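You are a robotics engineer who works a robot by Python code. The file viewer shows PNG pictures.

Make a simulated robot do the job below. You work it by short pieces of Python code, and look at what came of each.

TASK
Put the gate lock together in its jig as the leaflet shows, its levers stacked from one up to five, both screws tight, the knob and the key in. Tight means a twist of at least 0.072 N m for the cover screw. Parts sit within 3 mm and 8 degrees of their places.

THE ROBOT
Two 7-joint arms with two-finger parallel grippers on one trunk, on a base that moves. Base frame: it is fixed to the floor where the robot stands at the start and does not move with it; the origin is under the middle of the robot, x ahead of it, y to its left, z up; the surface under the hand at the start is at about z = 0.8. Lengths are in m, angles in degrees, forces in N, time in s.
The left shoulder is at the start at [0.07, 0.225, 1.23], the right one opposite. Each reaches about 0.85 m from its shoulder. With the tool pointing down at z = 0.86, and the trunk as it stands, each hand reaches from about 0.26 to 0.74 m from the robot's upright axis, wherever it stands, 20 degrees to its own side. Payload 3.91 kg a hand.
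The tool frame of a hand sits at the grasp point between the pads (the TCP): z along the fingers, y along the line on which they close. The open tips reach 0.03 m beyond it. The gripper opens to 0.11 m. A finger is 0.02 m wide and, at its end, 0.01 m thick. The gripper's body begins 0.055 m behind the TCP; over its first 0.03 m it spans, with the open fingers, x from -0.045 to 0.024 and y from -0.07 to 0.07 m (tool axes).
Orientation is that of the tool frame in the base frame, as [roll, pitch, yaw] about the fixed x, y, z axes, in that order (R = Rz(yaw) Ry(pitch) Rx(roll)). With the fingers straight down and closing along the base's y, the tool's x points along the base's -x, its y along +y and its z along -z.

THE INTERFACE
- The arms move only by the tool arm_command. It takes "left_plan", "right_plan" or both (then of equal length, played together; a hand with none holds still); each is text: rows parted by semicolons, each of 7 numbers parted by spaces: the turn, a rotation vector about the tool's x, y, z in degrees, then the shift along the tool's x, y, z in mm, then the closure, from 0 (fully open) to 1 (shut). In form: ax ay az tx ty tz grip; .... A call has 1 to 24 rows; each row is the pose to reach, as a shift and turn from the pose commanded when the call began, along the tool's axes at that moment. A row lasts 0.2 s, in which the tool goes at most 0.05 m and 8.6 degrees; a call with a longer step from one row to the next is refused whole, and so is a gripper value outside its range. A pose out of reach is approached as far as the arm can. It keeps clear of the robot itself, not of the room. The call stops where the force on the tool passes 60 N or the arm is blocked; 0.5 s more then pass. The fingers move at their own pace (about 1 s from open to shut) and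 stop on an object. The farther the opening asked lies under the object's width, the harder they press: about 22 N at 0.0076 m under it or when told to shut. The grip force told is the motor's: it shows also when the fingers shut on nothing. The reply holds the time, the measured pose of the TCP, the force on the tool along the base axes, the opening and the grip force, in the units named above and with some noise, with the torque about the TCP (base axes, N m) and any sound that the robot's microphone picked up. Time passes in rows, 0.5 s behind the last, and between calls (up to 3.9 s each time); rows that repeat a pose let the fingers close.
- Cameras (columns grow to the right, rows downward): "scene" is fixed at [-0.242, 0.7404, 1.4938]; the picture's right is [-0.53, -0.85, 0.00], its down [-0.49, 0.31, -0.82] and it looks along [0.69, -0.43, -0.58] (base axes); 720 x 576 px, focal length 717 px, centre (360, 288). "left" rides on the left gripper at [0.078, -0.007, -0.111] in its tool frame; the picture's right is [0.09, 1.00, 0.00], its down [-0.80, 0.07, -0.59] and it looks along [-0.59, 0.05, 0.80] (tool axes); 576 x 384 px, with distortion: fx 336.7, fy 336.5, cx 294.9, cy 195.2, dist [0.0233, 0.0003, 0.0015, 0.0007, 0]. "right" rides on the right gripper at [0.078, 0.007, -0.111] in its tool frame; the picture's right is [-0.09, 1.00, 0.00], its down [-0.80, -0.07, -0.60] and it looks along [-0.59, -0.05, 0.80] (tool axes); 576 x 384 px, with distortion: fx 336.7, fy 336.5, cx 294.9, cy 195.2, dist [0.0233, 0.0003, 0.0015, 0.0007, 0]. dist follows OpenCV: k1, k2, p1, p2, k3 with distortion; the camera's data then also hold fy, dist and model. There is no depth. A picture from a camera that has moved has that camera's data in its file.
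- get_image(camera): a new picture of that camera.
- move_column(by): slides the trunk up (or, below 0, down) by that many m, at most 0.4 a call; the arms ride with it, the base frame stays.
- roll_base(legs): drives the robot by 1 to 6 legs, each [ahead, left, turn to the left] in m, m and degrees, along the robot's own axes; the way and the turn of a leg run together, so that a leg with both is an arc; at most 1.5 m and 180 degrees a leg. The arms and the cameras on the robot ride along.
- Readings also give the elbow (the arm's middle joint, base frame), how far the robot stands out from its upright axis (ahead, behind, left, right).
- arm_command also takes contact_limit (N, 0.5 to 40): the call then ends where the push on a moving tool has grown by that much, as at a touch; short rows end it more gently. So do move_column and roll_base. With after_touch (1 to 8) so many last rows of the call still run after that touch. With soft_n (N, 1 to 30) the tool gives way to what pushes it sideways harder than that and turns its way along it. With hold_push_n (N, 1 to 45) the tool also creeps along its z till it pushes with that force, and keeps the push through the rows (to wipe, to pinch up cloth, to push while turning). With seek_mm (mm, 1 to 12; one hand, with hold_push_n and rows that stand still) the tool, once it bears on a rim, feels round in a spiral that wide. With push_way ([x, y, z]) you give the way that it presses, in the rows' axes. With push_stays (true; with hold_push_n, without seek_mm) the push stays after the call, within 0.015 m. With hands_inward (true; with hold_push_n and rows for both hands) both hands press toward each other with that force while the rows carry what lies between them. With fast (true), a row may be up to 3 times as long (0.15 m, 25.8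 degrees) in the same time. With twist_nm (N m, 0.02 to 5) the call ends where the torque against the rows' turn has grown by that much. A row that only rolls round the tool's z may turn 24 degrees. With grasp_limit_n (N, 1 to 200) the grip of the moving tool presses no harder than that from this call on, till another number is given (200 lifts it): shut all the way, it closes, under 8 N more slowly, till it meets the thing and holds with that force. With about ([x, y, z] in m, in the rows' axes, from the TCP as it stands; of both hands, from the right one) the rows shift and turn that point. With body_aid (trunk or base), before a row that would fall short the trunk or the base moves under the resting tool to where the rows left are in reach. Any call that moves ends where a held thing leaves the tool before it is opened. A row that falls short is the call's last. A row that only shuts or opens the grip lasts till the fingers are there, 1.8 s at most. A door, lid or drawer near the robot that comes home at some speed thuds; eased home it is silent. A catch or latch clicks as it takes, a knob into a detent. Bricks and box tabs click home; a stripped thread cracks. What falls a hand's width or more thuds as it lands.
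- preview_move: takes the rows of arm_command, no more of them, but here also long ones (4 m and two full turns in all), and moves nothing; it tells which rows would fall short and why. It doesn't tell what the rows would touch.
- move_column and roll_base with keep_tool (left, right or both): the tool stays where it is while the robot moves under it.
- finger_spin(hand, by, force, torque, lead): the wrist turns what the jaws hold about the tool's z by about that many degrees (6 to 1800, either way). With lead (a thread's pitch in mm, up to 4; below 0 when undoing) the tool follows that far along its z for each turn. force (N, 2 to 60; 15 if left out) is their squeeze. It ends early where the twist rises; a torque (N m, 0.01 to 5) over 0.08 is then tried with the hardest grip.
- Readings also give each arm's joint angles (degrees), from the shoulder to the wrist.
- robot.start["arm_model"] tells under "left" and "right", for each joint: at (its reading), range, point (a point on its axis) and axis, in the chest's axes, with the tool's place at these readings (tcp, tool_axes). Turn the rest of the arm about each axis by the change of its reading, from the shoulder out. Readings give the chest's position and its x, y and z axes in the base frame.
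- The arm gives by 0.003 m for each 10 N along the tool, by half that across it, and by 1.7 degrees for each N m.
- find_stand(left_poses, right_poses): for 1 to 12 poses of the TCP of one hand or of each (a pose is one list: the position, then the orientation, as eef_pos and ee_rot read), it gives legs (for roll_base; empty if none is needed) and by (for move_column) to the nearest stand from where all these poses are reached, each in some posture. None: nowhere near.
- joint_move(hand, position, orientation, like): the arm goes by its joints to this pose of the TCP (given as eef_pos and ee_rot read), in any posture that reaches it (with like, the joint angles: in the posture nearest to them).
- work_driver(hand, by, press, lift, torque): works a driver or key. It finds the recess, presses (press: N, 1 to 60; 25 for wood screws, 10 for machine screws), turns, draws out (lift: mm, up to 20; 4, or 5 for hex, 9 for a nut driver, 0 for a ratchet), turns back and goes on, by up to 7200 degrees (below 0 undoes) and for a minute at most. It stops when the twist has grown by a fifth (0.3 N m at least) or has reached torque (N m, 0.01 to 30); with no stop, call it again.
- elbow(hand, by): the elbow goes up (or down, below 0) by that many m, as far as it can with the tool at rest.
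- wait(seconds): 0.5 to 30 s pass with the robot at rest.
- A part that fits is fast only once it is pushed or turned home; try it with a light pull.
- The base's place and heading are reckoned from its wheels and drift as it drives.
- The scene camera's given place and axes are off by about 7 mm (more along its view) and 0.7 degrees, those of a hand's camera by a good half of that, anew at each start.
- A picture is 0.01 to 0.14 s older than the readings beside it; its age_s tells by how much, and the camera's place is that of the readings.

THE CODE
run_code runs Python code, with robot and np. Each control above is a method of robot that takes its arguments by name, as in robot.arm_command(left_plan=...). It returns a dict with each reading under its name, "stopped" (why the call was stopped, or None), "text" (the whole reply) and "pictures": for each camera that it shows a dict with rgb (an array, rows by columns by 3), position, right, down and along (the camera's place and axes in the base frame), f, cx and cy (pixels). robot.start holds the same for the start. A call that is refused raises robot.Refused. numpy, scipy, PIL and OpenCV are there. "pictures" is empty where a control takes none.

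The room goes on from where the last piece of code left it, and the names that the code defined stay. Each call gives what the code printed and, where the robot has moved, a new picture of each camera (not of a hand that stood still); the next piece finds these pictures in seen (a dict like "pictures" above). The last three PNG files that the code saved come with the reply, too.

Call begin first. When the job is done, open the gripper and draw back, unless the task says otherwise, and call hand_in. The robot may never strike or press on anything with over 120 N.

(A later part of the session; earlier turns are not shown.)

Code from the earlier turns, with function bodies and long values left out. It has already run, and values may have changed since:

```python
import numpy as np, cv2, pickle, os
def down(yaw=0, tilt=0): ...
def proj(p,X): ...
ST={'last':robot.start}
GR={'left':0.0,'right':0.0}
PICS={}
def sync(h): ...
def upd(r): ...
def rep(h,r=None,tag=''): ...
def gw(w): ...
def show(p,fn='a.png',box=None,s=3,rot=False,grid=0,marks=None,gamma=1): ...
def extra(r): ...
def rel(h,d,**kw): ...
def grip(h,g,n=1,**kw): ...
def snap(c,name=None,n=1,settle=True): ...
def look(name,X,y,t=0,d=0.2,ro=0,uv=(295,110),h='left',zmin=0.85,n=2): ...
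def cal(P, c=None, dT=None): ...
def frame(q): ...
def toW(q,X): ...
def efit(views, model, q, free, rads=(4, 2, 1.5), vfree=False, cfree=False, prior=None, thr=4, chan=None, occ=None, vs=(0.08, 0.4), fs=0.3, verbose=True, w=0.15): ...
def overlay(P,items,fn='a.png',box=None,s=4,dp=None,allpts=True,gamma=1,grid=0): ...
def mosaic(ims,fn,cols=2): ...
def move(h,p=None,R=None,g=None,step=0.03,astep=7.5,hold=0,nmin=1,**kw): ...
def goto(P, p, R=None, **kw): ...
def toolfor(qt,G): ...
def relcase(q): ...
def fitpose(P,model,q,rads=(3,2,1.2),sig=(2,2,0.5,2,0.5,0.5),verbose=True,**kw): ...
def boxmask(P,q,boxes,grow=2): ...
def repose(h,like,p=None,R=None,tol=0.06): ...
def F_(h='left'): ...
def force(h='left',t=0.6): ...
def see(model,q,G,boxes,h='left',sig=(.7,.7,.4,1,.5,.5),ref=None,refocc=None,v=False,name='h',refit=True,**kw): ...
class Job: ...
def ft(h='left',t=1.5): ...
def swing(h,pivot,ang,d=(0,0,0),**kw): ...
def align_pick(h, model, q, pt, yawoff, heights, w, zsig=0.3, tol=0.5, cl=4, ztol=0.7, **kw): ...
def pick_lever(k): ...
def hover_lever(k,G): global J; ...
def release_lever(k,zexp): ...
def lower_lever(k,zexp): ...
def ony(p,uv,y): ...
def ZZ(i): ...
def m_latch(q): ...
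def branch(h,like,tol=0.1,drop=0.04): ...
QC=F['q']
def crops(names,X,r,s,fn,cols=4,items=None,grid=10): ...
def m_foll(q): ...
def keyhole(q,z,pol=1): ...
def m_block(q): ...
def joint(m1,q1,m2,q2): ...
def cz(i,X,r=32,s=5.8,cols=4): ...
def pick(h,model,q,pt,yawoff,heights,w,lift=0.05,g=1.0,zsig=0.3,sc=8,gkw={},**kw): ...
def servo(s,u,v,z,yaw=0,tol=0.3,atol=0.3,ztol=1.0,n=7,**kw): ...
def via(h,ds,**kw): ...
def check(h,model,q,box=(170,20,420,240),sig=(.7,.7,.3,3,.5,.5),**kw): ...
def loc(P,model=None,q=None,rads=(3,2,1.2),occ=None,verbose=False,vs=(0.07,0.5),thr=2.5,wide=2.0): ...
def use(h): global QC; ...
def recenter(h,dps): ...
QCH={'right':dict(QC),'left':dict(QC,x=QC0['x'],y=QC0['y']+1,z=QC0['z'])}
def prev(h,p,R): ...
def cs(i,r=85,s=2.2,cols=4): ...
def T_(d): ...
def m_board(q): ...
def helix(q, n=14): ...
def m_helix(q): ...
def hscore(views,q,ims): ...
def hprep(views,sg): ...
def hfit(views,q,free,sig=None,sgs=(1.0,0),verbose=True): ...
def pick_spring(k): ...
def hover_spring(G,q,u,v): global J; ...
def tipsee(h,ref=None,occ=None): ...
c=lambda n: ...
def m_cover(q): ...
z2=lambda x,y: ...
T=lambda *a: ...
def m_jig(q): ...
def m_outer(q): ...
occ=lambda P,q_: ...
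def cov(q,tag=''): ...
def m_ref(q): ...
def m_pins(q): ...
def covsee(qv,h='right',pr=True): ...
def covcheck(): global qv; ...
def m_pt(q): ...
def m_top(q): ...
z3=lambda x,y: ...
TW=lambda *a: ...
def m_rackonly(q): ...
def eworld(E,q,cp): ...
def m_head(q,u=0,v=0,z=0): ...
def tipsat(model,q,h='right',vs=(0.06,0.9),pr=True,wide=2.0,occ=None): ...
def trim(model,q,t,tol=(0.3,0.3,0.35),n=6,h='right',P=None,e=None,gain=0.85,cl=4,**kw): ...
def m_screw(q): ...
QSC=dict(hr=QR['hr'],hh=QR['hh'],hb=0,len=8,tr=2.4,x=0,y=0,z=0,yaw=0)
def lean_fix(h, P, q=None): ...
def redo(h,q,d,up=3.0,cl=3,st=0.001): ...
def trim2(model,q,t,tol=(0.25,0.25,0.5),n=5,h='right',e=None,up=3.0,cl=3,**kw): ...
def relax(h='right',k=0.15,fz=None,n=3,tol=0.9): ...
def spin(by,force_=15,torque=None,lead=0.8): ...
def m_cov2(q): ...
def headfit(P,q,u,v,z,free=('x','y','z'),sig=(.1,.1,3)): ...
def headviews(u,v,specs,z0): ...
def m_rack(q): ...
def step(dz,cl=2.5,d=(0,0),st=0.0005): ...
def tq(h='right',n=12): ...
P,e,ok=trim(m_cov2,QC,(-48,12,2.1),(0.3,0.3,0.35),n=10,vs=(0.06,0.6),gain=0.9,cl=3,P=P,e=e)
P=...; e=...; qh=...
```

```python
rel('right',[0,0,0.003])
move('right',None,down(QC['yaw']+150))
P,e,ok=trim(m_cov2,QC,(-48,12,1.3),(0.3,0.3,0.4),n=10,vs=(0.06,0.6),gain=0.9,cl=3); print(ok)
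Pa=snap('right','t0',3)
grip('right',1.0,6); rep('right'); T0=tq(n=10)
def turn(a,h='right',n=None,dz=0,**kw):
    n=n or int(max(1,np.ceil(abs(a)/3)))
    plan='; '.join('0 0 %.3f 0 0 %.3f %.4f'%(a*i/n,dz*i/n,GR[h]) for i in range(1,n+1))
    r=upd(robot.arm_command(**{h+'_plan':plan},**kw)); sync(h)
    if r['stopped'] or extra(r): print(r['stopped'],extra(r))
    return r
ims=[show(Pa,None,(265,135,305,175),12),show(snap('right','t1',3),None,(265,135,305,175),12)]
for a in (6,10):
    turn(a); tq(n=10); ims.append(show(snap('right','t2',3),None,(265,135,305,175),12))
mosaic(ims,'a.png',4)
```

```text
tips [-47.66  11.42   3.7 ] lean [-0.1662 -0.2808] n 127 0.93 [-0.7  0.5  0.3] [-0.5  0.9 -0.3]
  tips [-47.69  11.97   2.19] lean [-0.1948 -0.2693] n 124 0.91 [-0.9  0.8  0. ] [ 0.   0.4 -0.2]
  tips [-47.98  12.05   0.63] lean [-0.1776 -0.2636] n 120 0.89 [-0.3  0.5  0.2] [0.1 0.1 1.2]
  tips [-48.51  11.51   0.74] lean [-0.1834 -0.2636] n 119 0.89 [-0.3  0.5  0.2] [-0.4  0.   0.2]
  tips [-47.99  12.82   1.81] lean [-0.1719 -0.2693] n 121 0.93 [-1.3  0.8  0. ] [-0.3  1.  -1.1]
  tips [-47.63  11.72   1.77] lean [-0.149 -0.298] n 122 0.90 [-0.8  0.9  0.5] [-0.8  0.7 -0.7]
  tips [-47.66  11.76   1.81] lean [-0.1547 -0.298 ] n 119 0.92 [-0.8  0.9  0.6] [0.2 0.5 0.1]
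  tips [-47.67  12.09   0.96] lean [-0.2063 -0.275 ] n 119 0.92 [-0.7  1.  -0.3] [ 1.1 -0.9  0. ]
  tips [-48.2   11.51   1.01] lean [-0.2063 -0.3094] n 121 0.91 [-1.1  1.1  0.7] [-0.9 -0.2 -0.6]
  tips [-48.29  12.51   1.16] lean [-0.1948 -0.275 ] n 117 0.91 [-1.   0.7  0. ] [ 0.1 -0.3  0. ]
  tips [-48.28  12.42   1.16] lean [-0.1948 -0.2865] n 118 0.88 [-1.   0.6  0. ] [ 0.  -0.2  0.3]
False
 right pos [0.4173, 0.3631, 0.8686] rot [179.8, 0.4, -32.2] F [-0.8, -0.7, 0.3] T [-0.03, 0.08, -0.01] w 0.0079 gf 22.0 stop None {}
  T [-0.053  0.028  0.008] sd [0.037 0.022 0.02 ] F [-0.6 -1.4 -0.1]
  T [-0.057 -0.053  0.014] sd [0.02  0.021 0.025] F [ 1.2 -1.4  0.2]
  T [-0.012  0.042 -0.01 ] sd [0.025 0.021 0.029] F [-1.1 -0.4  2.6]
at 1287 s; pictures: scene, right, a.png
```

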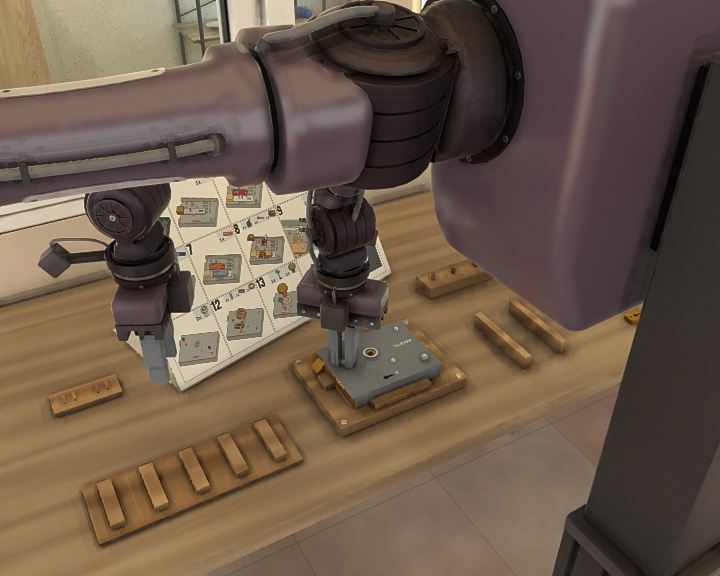

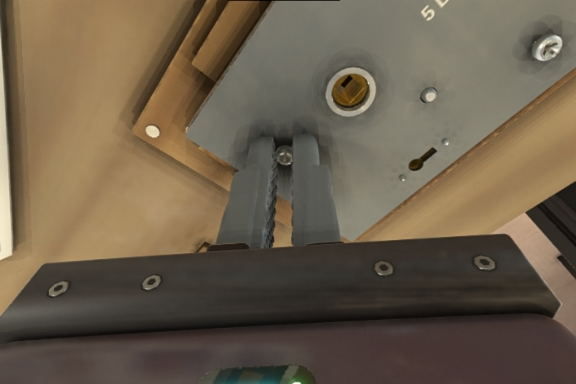

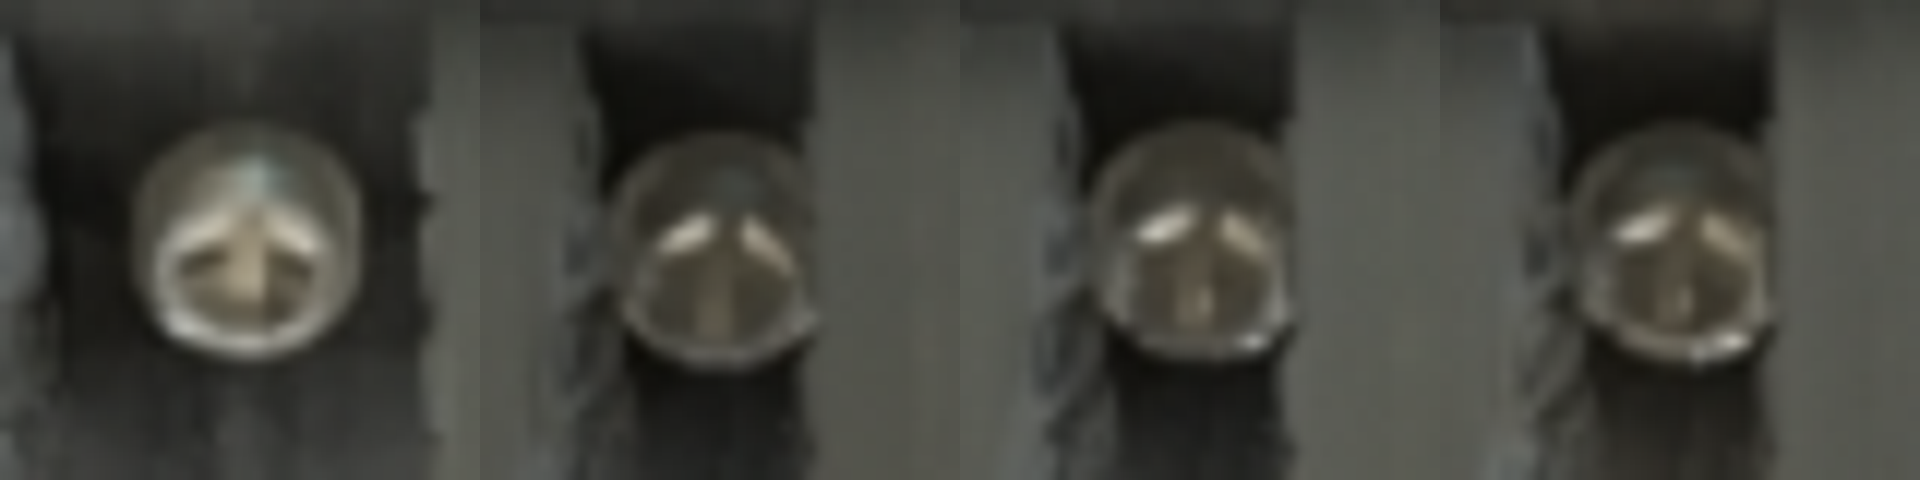

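```python
r=turn(100,n=20,twist_nm=0.08); print(r['stopped']); tq(n=10); print(r['right_joint angles'])
print(r['text'])
grip('right',gw(0.016),3)
rel('right',[0,0,0.012],step=0.003); rel('right',[0,0,0.035],g=0.0)
qh=headviews(-48,12,[(90,-35),(180,-25),(270,-25)],0.5)
```

```text
None
  T [-0.043 -0.056 -0.003] sd [0.028 0.033 0.015] F [ 1.9 -1.9 -0. ]
[69.3, -6.0, -105.4, 82.0, -74.1, -18.5, 146.3]
clock: 1291.5
left_eef_pos: [0.4188, 0.6027, 0.9687]
left_ee_rot: [179.9, 0.3, 60.0]
left_wrist_force: [-0.2, 0.6, 0.5]
left_torque: [0.0, 0.02, 0.02]
left_grip_width: 0.0331
left_grip_force: 0.1
left_joint angles: [103.3, 83.4, -123.3, 125.1, -72.3, -10.0, 9.9]
left_elbow: [0.2121, 0.7807, 1.3237]
right_eef_pos: [0.4168, 0.3634, 0.8684]
right_ee_rot: [179.9, -0.1, -148.1]
right_wrist_force: [1.2, -1.9, 0.5]
right_torque: [-0.04, -0.06, -0.01]
right_grip_width: 0.008
right_grip_force: 22.4
right_joint angles: [69.3, -6.0, -105.4, 82.0, -74.1, -18.5, 146.3]
right_elbow: [0.4384, 0.0892, 1.2117]
right joints allow a turn about the tool's z of: [30.0, -170.0]
trunk travel left (down, up): [-0.815, 0.125]
robot x, y, heading: [0.0927, 0.2628, 0.1]
stands out: [0.415, 0.265, 0.593, 0.284]
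chest position: [0.0933, 0.262, 1.3208]
chest axes: [[1.0, -0.0003, -0.0017], [0.0003, 1.0, -0.001], [0.0017, 0.001, 1.0]]
w0 [0.4188 0.3683 0.9153] [83.6, 15.9, -122.3, 107.6, -22.8, -12.3, 80.2] [0.0919, 0.2632, 1.3215]
w1 [0.4041 0.3657 0.9164] [94.5, -14.6, -126.8, 80.5, -49.5, 34.7, 8.6] [0.092, 0.2634, 1.3169]
w2 right hand would fall short: row 1, 2 (row 1: the arm would meet the robot's body; short by 0.003 m and 15.0 degrees; the last pose is in reach with the trunk moved by -0.5 m; with body_aid the robot looks for a place from which the rows are in reach)
loc n 30 med 0.10 inl 1.00 [ 0.01  0.05  0.03 -0.83  0.09  0.04]
loc n 113 med 0.09 inl 0.90 [ 0.03  0.01 -0.04 -0.27  0.71  0.28]
n 51 med 0.18 inl 0.84 x=416.80(0.10) y=362.73(0.10) z=837.49(0.14) 
head [-47.66  12.57  -0.11]
at 1307 s; pictures: scene, right, a.png
```

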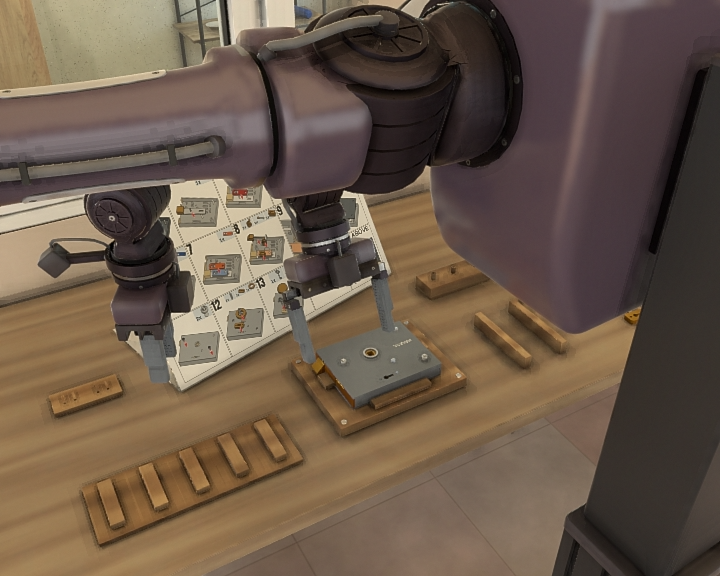

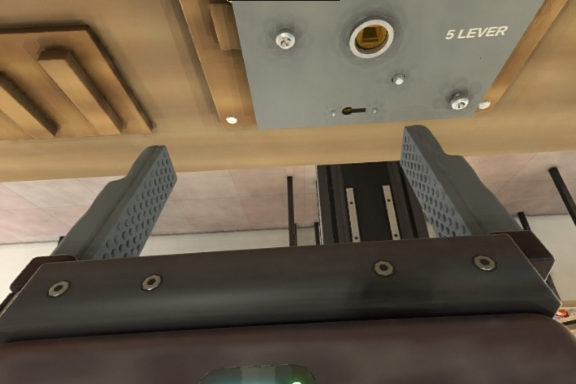

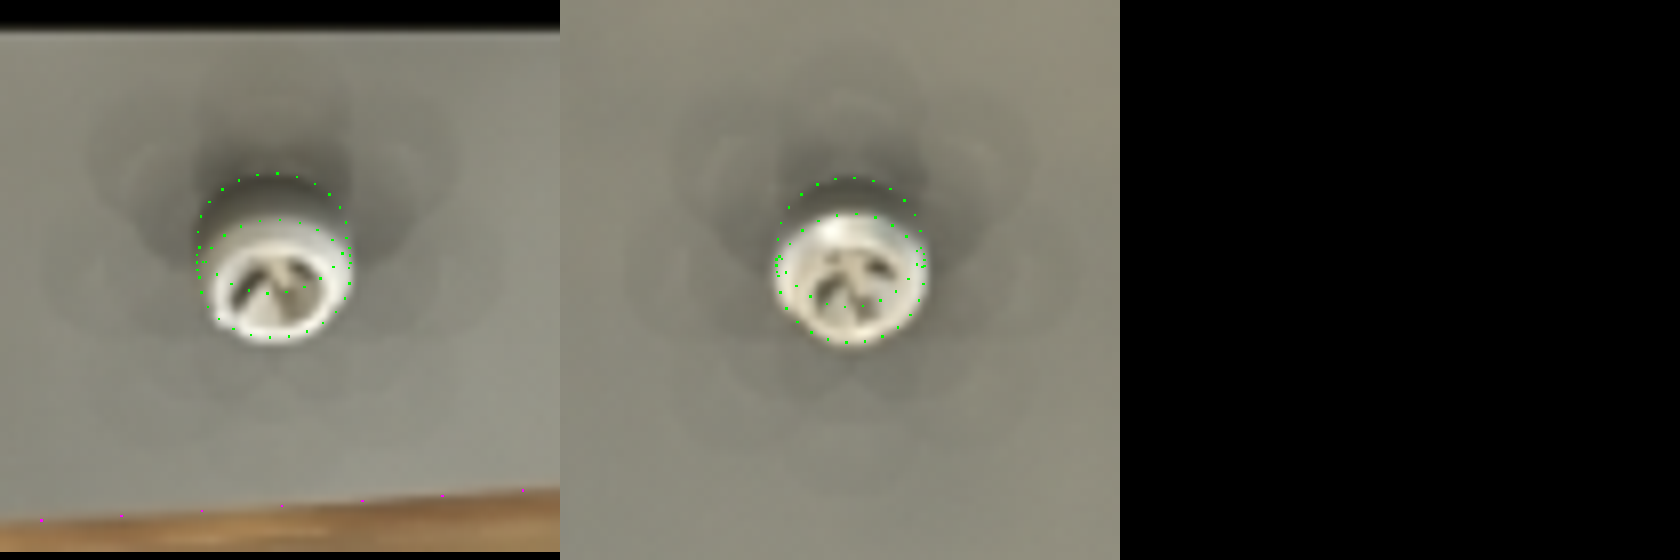

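```python
def approach(u,v,yaw,z,tol=(0.35,0.35,0.45),n=8):
    Rt=down(QC['yaw']+yaw)
    move('right',toW(QC,[u,v,30+30]),Rt,g=gw(0.016))
    P,e=tipsat(m_cov2,QC,vs=(0.06,0.6))
    goto(P,toW(QC,[u,v,30+7]),Rt,step=0.006,hold=1)
    P,e=tipsat(m_cov2,QC,vs=(0.06,0.6))
    P,e,ok=trim(m_cov2,QC,(u,v,z),tol,n=n,vs=(0.06,0.6),gain=0.85,cl=3,P=P,e=e); print(ok)
    return P,e,ok
P,e,ok=approach(-47.9,12.1,200,1.2)
grip('right',1.0,6); rep('right'); tq(n=6)
for k in range(4):
    r=turn(40,n=10,twist_nm=0.08); T=tq(n=8); print(r['right_joint angles'][6])
    if r['stopped'] or abs(T[2])>0.04: break
show(snap('right','t2',3),'a.png',(255,125,315,185),12)
```

```text
tips [-48.1   11.06  31.06] lean [-0.1834 -0.2922] n 117 0.88 [-0.6  0.6  0.2] [ 0.2  0.1 -0.1]
  tips [-48.04  12.48   6.41] lean [-0.1776  0.275 ] n 101 0.86 [-0.2  0.7  0.2] [-0.3  0.  -0.6]
  tips [-48.65  11.76   1.49] lean [-0.1662  0.2922] n 97 0.91 [-0.6 -1.  -0.1] [-0.5  0.  -0.2]
  tips [-47.7   11.85   1.52] lean [-0.1719  0.2922] n 102 0.89 [-0.4  0.4 -0.3] [-0.2  0.  -0.5]
True
 right pos [0.4172, 0.3626, 0.8692] rot [179.9, -0.3, 18.0] F [-0.4, -0.1, -0.8] T [0.02, 0.01, -0.05] w 0.0079 gf 22.2 stop None {}
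  T [ 0.012 -0.003  0.008] sd [0.017 0.022 0.017] F [ 0.3 -0.1  0. ]
  T [ 0.089 -0.018 -0.004] sd [0.023 0.015 0.016] F [ 0.6  3.  -0.2]
24.2
  T [0.038 0.008 0.012] sd [0.016 0.019 0.012] F [ 0.7  2.6 -0.1]
60.6
  T [-0.056  0.058  0.02 ] sd [0.027 0.028 0.027] F [-2.4 -1.9  0.4]
101.0
  T [ 0.008  0.056 -0.014] sd [0.016 0.024 0.026] F [-1.8 -0.2  0.1]
141.1
at 1350 s; pictures: scene, right, a.png
```

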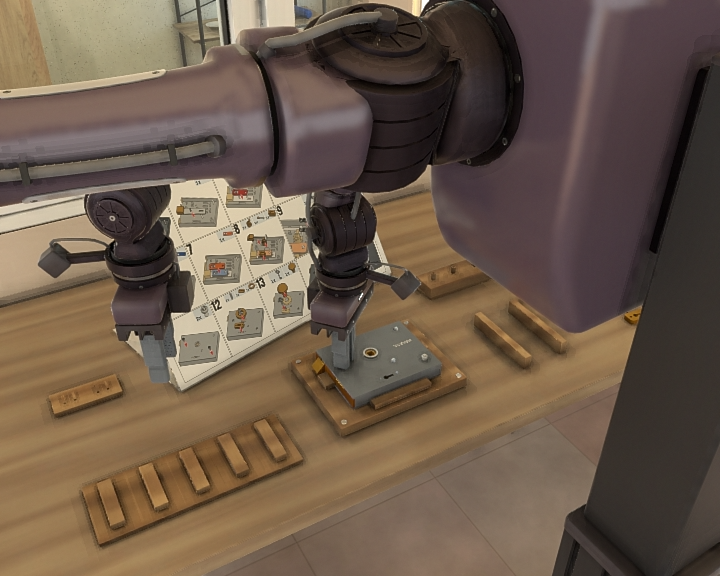

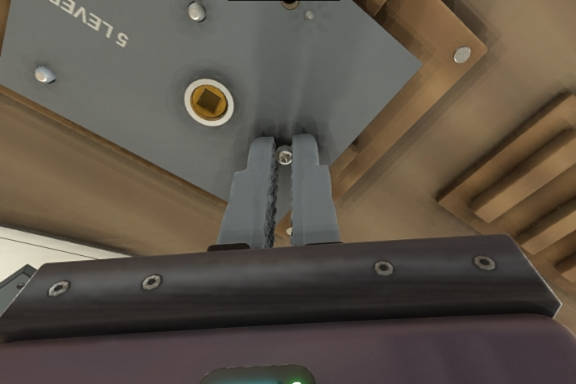

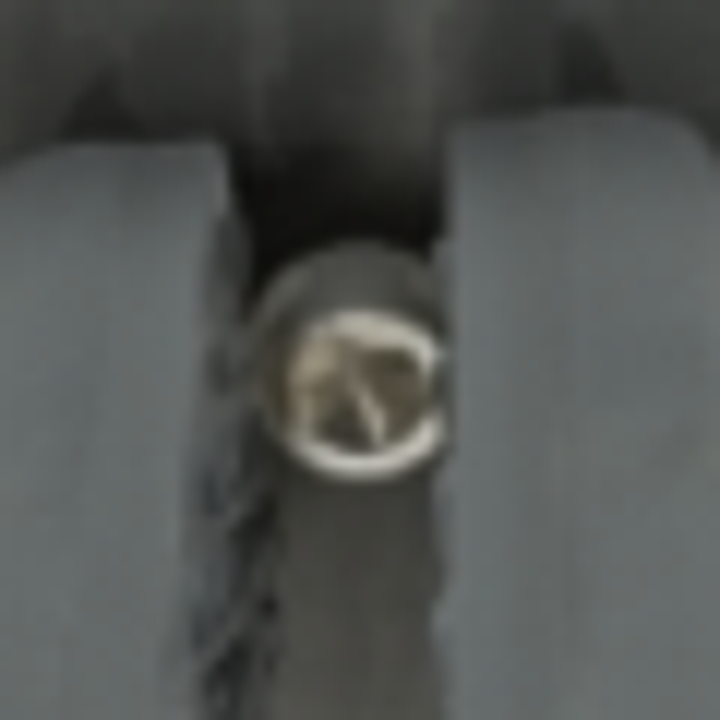

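```python
grip('right',gw(0.016),3)
rel('right',[0,0,0.012],step=0.003); rel('right',[0,0,0.045],g=0.0)
move('right',[0.42,0.33,0.95],down(90))
for n in ('x0','x1'): PICS.pop(n,None)
look('x0',toW(QC,[-48,12,2]),75,-58,0.15,0,uv=(295,100),h='right',zmin=0.885,n=5)
if 'x0' in PICS:
    P=PICS['x0']; loc(P,model=m_cov2,verbose=True)
    a,b=proj(cal(P),toW(QC,[-48,12,2]))
    o=toW(QC,[-48,12,0])*1000; qh=dict(QSC,x=o[0],y=o[1],z=o[2],yaw=0,rx=0,ry=0)
    mosaic([show(P,None,(a-30,b-30,a+30,b+30),14,rot=True),overlay(P,[(m_head,qh),(m_cov2,QC)],None,(a-30,b-30,a+30,b+30),14).rotate(180)],'a.png',2)
```

```text
x0 [0.4156 0.3514 0.9094] [62.7, 33.4, -122.2, 111.0, 11.1, -15.7, 55.4] [0.0928, 0.2611, 1.3221]
loc n 19 med 0.08 inl 0.89 [-0.03  0.03  0.02 -0.48 -0.02 -0.74]
at 1358 s; pictures: scene, right, a.png
```

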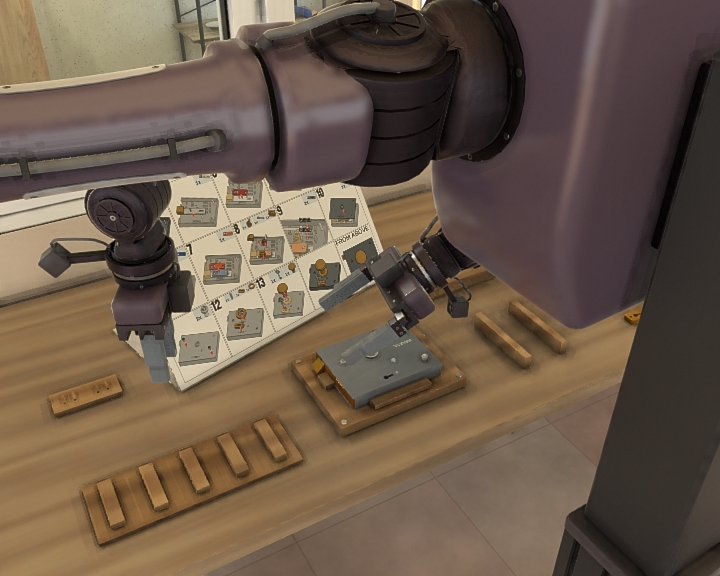

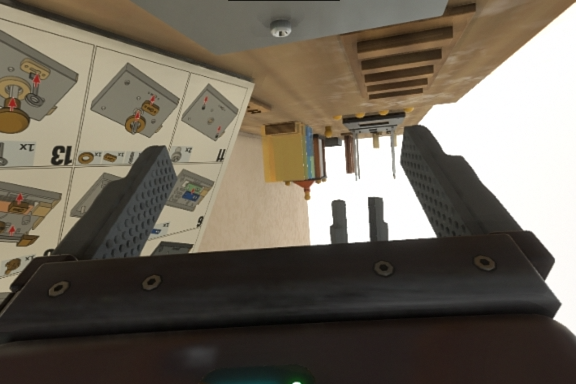

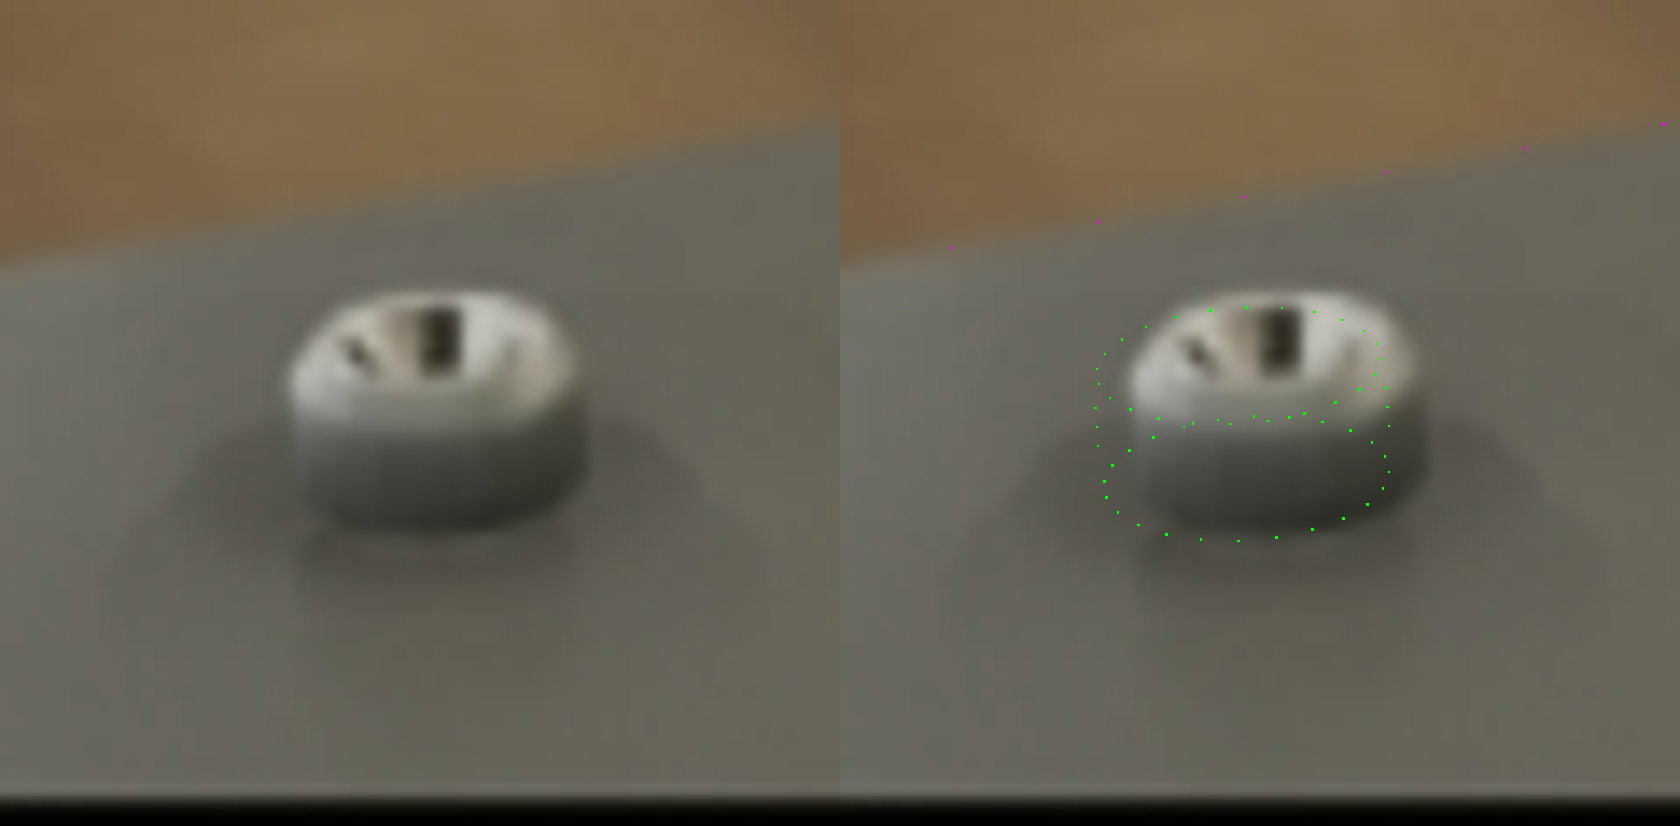

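```python
move('right',[0.41,0.31,0.95],down(90))
def allviews(specs,X=(0,0,0),d=0.2,uv=(295,120),zmin=0.89,pre='y'):
    V=[]
    for k,(yaw,tilt) in enumerate(specs):
        n=pre+'%d'%k; PICS.pop(n,None)
        look(n,toW(QC,X),yaw,tilt,d,0,uv=uv,h='right',zmin=zmin,n=4)
        if n in PICS: V.append(PICS[n])
    return V
V=allviews([(30,-30),(90,-35),(180,-30),(260,-8)])
for P in V: loc(P,model=m_cov2,verbose=True,vs=(0.1,0.8))
F=efit(V,m_cov2,QC,['x','y','z','yaw','rx','ry'],(1.5,1.2),True); q=F['q']
for P,dp in zip(V,F['dps']): P['dp']=dp
print(relcase(q))
qa=headfit(V,q,54,-36,2.2,sig=(.5,.5,3)); qb=headfit(V,q,-48,12,0,sig=(.5,.5,3))
ims=[]
for qq in (qa,qb):
    for P in V:
        a,b=proj(cal(P),frame(qq)[0]); ims.append(overlay(P,[(m_head,qq)],None,(a-18,b-18,a+18,b+18),12))
mosaic(ims,'a.png',len(V))
```

```text
y0 [0.3695 0.2967 0.921 ] [69.4, 11.4, -112.7, 121.5, -68.7, -60.7, 164.3] [0.0928, 0.2621, 1.3216]
y1 [0.4023 0.2725 0.9203] [84.5, 35.5, -126.2, 120.1, -21.2, -12.5, 67.9] [0.0925, 0.2621, 1.3215]
y2 [0.4403 0.3156 0.921 ] [96.4, -9.4, -132.4, 78.5, -47.6, 44.4, 1.0] [0.0928, 0.2626, 1.3181]
y3 [0.4045 0.3276 0.9211] [94.5, -13.2, -120.7, 94.5, -65.6, 5.5, -63.3] [0.0919, 0.2629, 1.3228]
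loc n 136 med 0.15 inl 0.92 [ 0.03  0.02  0.06 -1.15  0.33  0.43]
loc n 145 med 0.09 inl 0.94 [-0.03  0.03  0.06 -1.    0.04  0.54]
loc n 160 med 0.09 inl 0.94 [-0.02  0.01 -0.01 -0.29  0.34  0.44]
loc n 140 med 0.08 inl 0.96 [ 0.06  0.01 -0.   -0.18  0.66 -0.09]
n 564 med 0.11 inl 0.94 x=403.13(0.25) y=315.20(0.25) z=837.26(0.25) yaw=-2.26(0.07) rx=-0.01(0.08) ry=0.03(0.08) 
[ 0.37  0.77 -0.35 -0.01 -0.01  0.03]
n 104 med 0.17 inl 0.88 x=365.01(0.08) y=262.69(0.07) z=839.60(0.09) 
head [ 53.97 -36.02   2.37]
n 106 med 0.2 inl 0.79 x=417.43(0.08) y=362.41(0.09) z=837.15(0.11) 
head [-47.73  12.43  -0.13]
at 1374 s; pictures: scene, right, a.png
```

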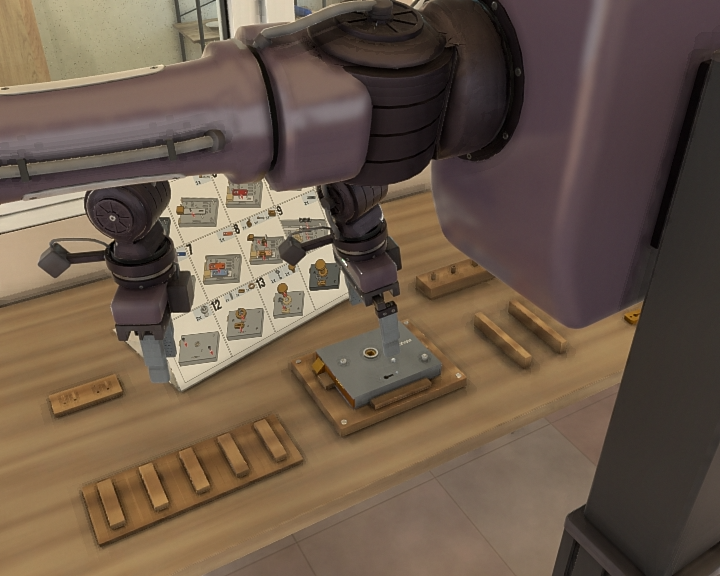

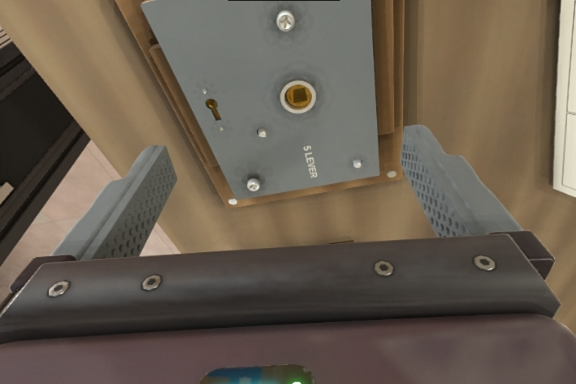

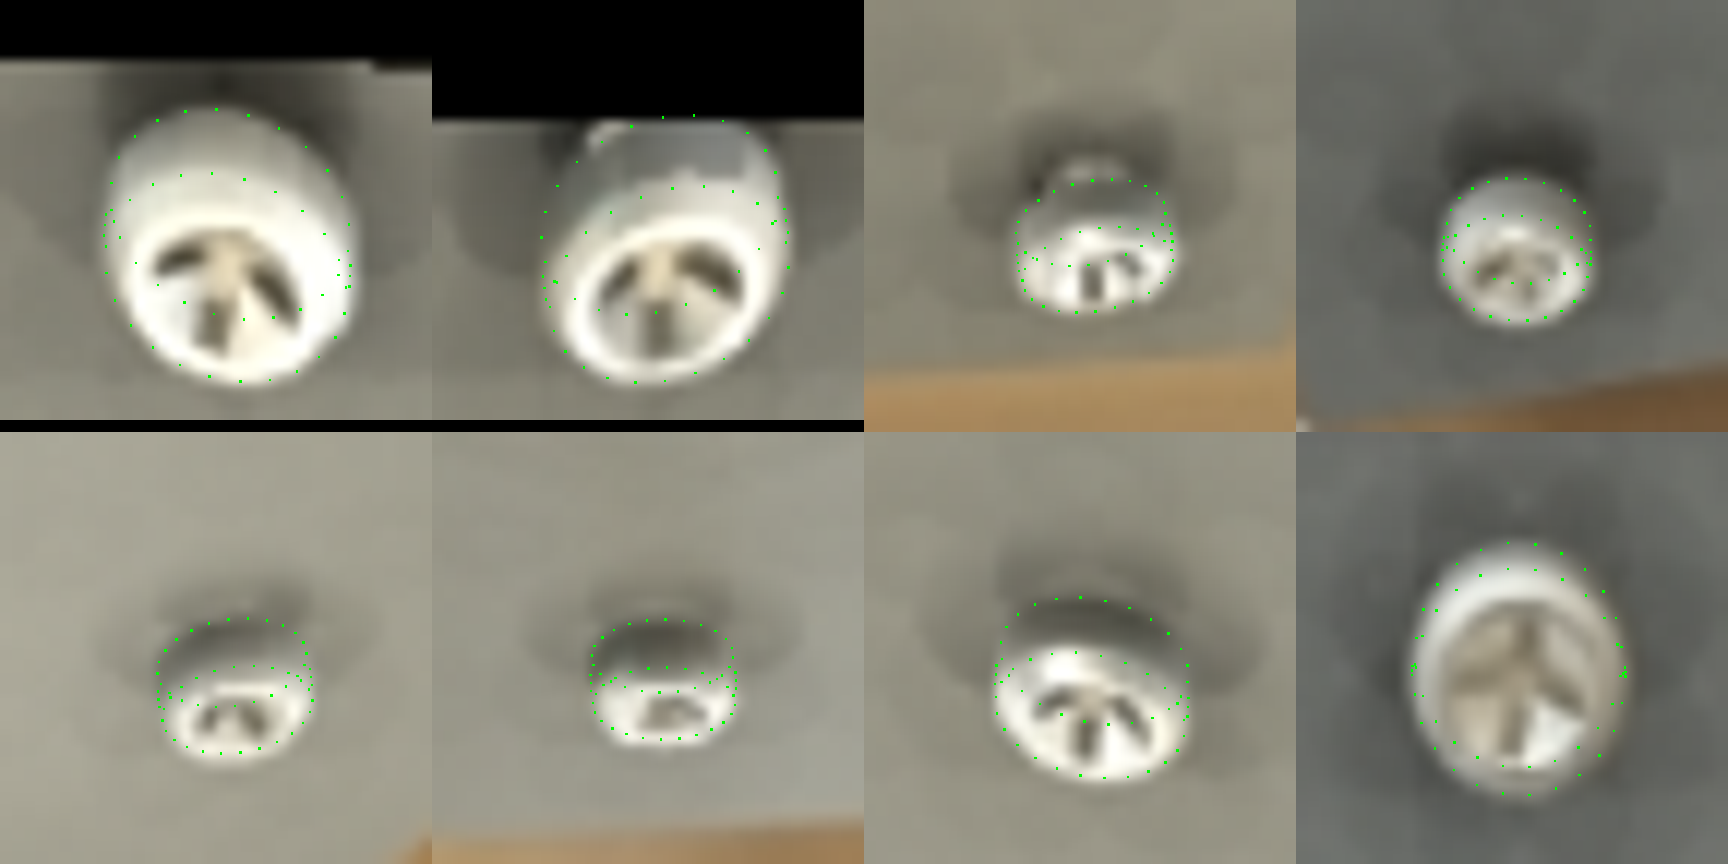

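```python
for h in ('right',):
    QCH[h].update({k:q[k] for k in ('x','y','z','yaw')}); QCH[h].update(rx=0,ry=0)
use('right')
def stroke(u,v,yaw=200,z=1.3,steps=(40,40,40,40),tw=0.08):
    P,e,ok=approach(u,v,yaw,z)
    grip('right',1.0,6); rep('right'); tq(n=4)
    ims=[show(snap('right','t2',3),None,(270,140,300,172),12)]
    for a in steps:
        r=turn(a,n=max(1,int(a/4)),twist_nm=tw); T=tq(n=8); print(r['right_joint angles'][6])
        ims.append(show(snap('right','t2',3),None,(270,140,300,172),12))
        if r['stopped'] or abs(T[2])>0.04: break
    mosaic(ims,'a.png',5)
stroke(-47.75,12.4)
```

```text
tips [-48.9   12.87  29.74] lean [-0.3209 -0.2235] n 115 0.89 [-0.2 -0.  -0.8] [-0.1  0.2 -1.1]
  tips [-47.71  12.44   6.91] lean [0.063  0.1891] n 100 0.89 [-0.8 -0.3 -0.2] [-0.5 -1.3 -0.1]
  tips [-48.06  12.57   2.51] lean [0.0859 0.2177] n 99 0.88 [ 0.2 -0.3 -0.4] [ 0.2 -1.  -0.4]
  tips [-47.18  12.86   0.96] lean [0.0745 0.2177] n 100 0.83 [-0.5 -0.3 -0.1] [ 0.6 -1.  -0.2]
  tips [-47.68  12.29   0.97] lean [0.0802 0.2177] n 100 0.89 [-0.6 -0.4  0. ] [1.  0.4 0.8]
True
 right pos [0.4175, 0.3629, 0.8682] rot [179.7, -0.1, 17.8] F [-0.9, 0.1, -0.1] T [-0.02, 0.02, -0.04] w 0.0077 gf 22.0 stop None {}
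  T [ 0.012  0.038 -0.008] sd [0.015 0.013 0.02 ] F [-0.4  0.2  0.4]
  T [-0.051 -0.042 -0.004] sd [0.015 0.02  0.014] F [ 1.6 -1.6 -0.1]
22.8
stopped in row 10 (right hand): the torque grew by the amount asked; the commanded pose is now the measured one ['stopped in row 10 (right hand): the torque grew by the amount asked; the commanded pose is now the measured one']
  T [-0.006  0.051  0.012] sd [0.026 0.024 0.025] F [-1.  -0.1  0.2]
60.6
at 1404 s; pictures: scene, right, a.png
```

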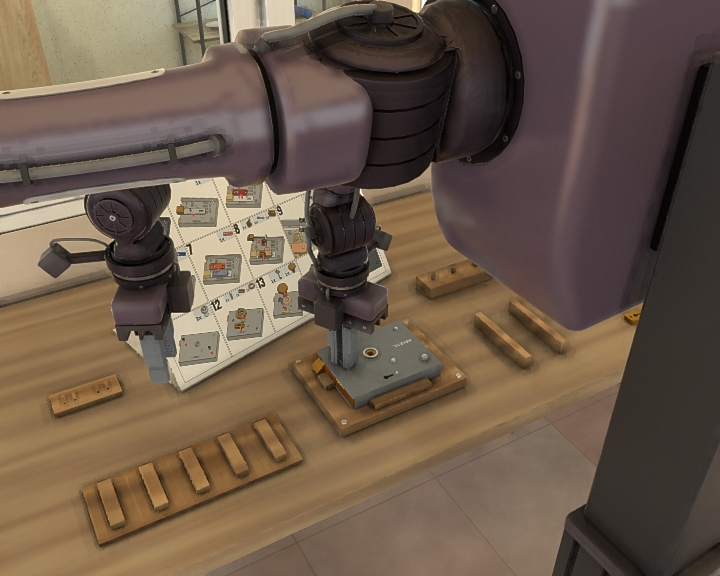

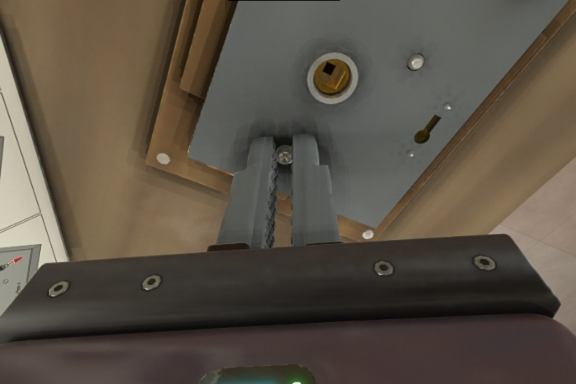

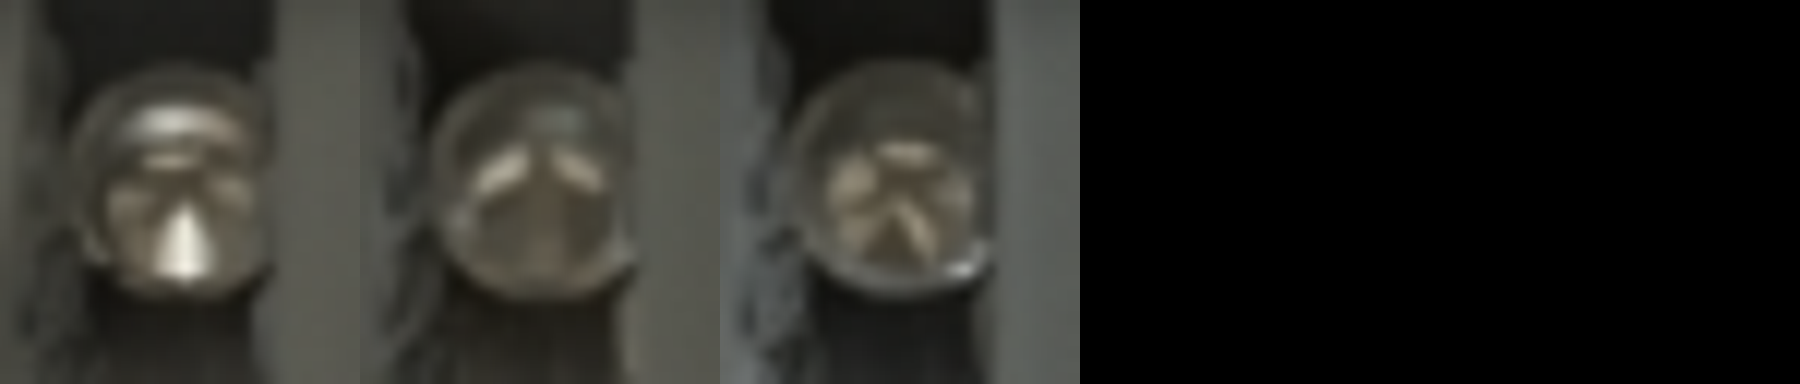

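```python
for tw in (0.04,0.05,0.06,0.07,0.08,0.10,0.12,0.06):
    q0=ST['last']['right_joint angles'][6]
    plan='; '.join('0 0 %.2f 0 0 0 1'%(i*1.0) for i in range(1,13))
    r=upd(robot.arm_command(right_plan=plan,twist_nm=tw)); sync('right')
    print(tw,(r['stopped'] or 'no stop')[:20],round(r['right_joint angles'][6]-q0,1),r['right_torque'],r['right_wrist_force'])
show(snap('right','t2',3),'a.png',(270,140,300,172),12)
```

```text
0.04 stopped in row 3 (ri 0.0 [0.02, 0.07, -0.02] [-0.5, -0.2, -0.2]
0.05 stopped in row 2 (ri 0.1 [0.0, 0.08, -0.03] [-1.0, -0.7, 0.2]
0.06 stopped in row 2 (ri 0.6 [0.01, 0.03, 0.0] [-1.6, -0.7, 0.1]
0.07 stopped in row 3 (ri 1.2 [-0.02, 0.05, 0.02] [0.2, -0.2, 1.0]
0.08 no stop 12.5 [0.02, -0.01, 0.03] [-2.2, -0.3, -0.1]
0.1 no stop 12.5 [-0.1, -0.01, -0.01] [-1.3, -3.8, 0.3]
0.12 no stop 11.2 [-0.12, -0.05, 0.02] [-1.0, -3.0, -0.3]
0.06 no stop 12.5 [-0.03, -0.02, 0.03] [1.5, -1.4, 0.3]
at 1421 s; pictures: scene, right, a.png
```

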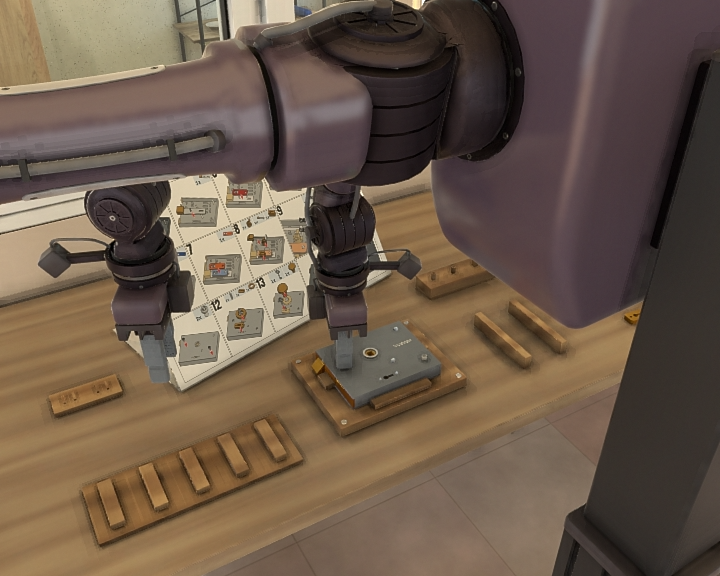

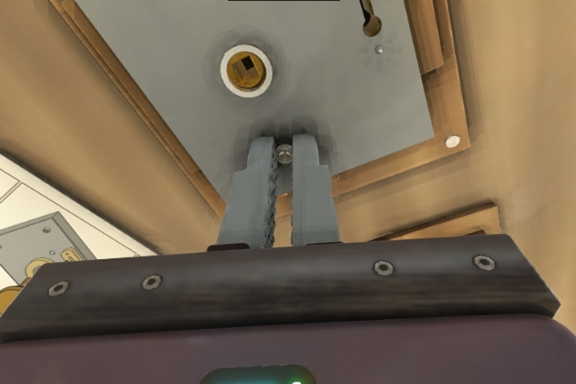

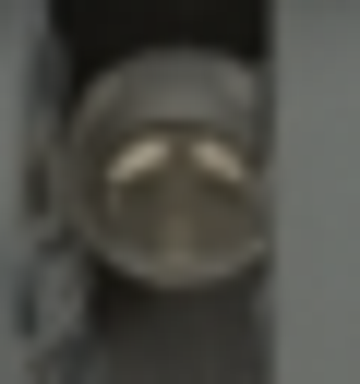

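```python
grip('right',gw(0.016),3)
rel('right',[0,0,0.012],step=0.003); rel('right',[0,0,0.02])
P,e,ok=approach(54,-36,200,3.8)
r=spin(1120,20,0.045)
P,e=tipsat(m_cov2,QC,vs=(0.06,0.6)); qh=headfit(P,QC,54,-36,0.3)
overlay(P,[(m_head,qh),(m_cov2,QC)],'a.png',(130,20,440,240),5)
```

```text
tips [ 55.77 -35.13  30.89] lean [-0.3724 -0.298 ] n 96 0.89 [ 0.2 -0.  -0.2] [ 0.4  1.2 -0.2]
  tips [ 53.9  -36.64   6.32] lean [-0.1604  0.0573] n 92 0.87 [-0.   0.2  0.5] [-1.2  0.9 -0.1]
  tips [ 54.88 -36.3    4.3 ] lean [-0.1547  0.0688] n 89 0.87 [ 0.1  0.2 -0.3] [-0.7  0.1  0.6]
  tips [ 54.03 -35.99   3.87] lean [-0.149   0.0458] n 86 0.86 [ 0.6 -1.2  0.1] [-0.4 -0.1  0.8]
True
['fingers rolled: 1074.0', 'strokes: 9', 'stopped: the twist at the wrist rose to the torque asked for'] the twist at the wrist rose to the torque asked for
 right pos [0.364, 0.2628, 0.87] rot [-179.8, -0.4, 13.1] F [0.3, -0.1, 0.0] T [0.0, -0.01, -0.03] w 0.0145 gf 0.0 stop the twist at the wrist rose to the torque asked for {}
[72.9, 10.3, -112.7, 107.9, -70.1, -24.3, -6.4]
  tips [ 54.07 -35.28   2.13] lean [-0.2349  0.3896] n 98 0.87 [ 0.5 -0.4 -0.3] [-0.4  0.4  0.5]
n 28 med 0.2 inl 0.82 x=365.03(0.10) y=262.59(0.07) z=836.51(0.32) 
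head [ 54.07 -35.99  -0.75]
at 1502 s; pictures: scene, right, a.png
```

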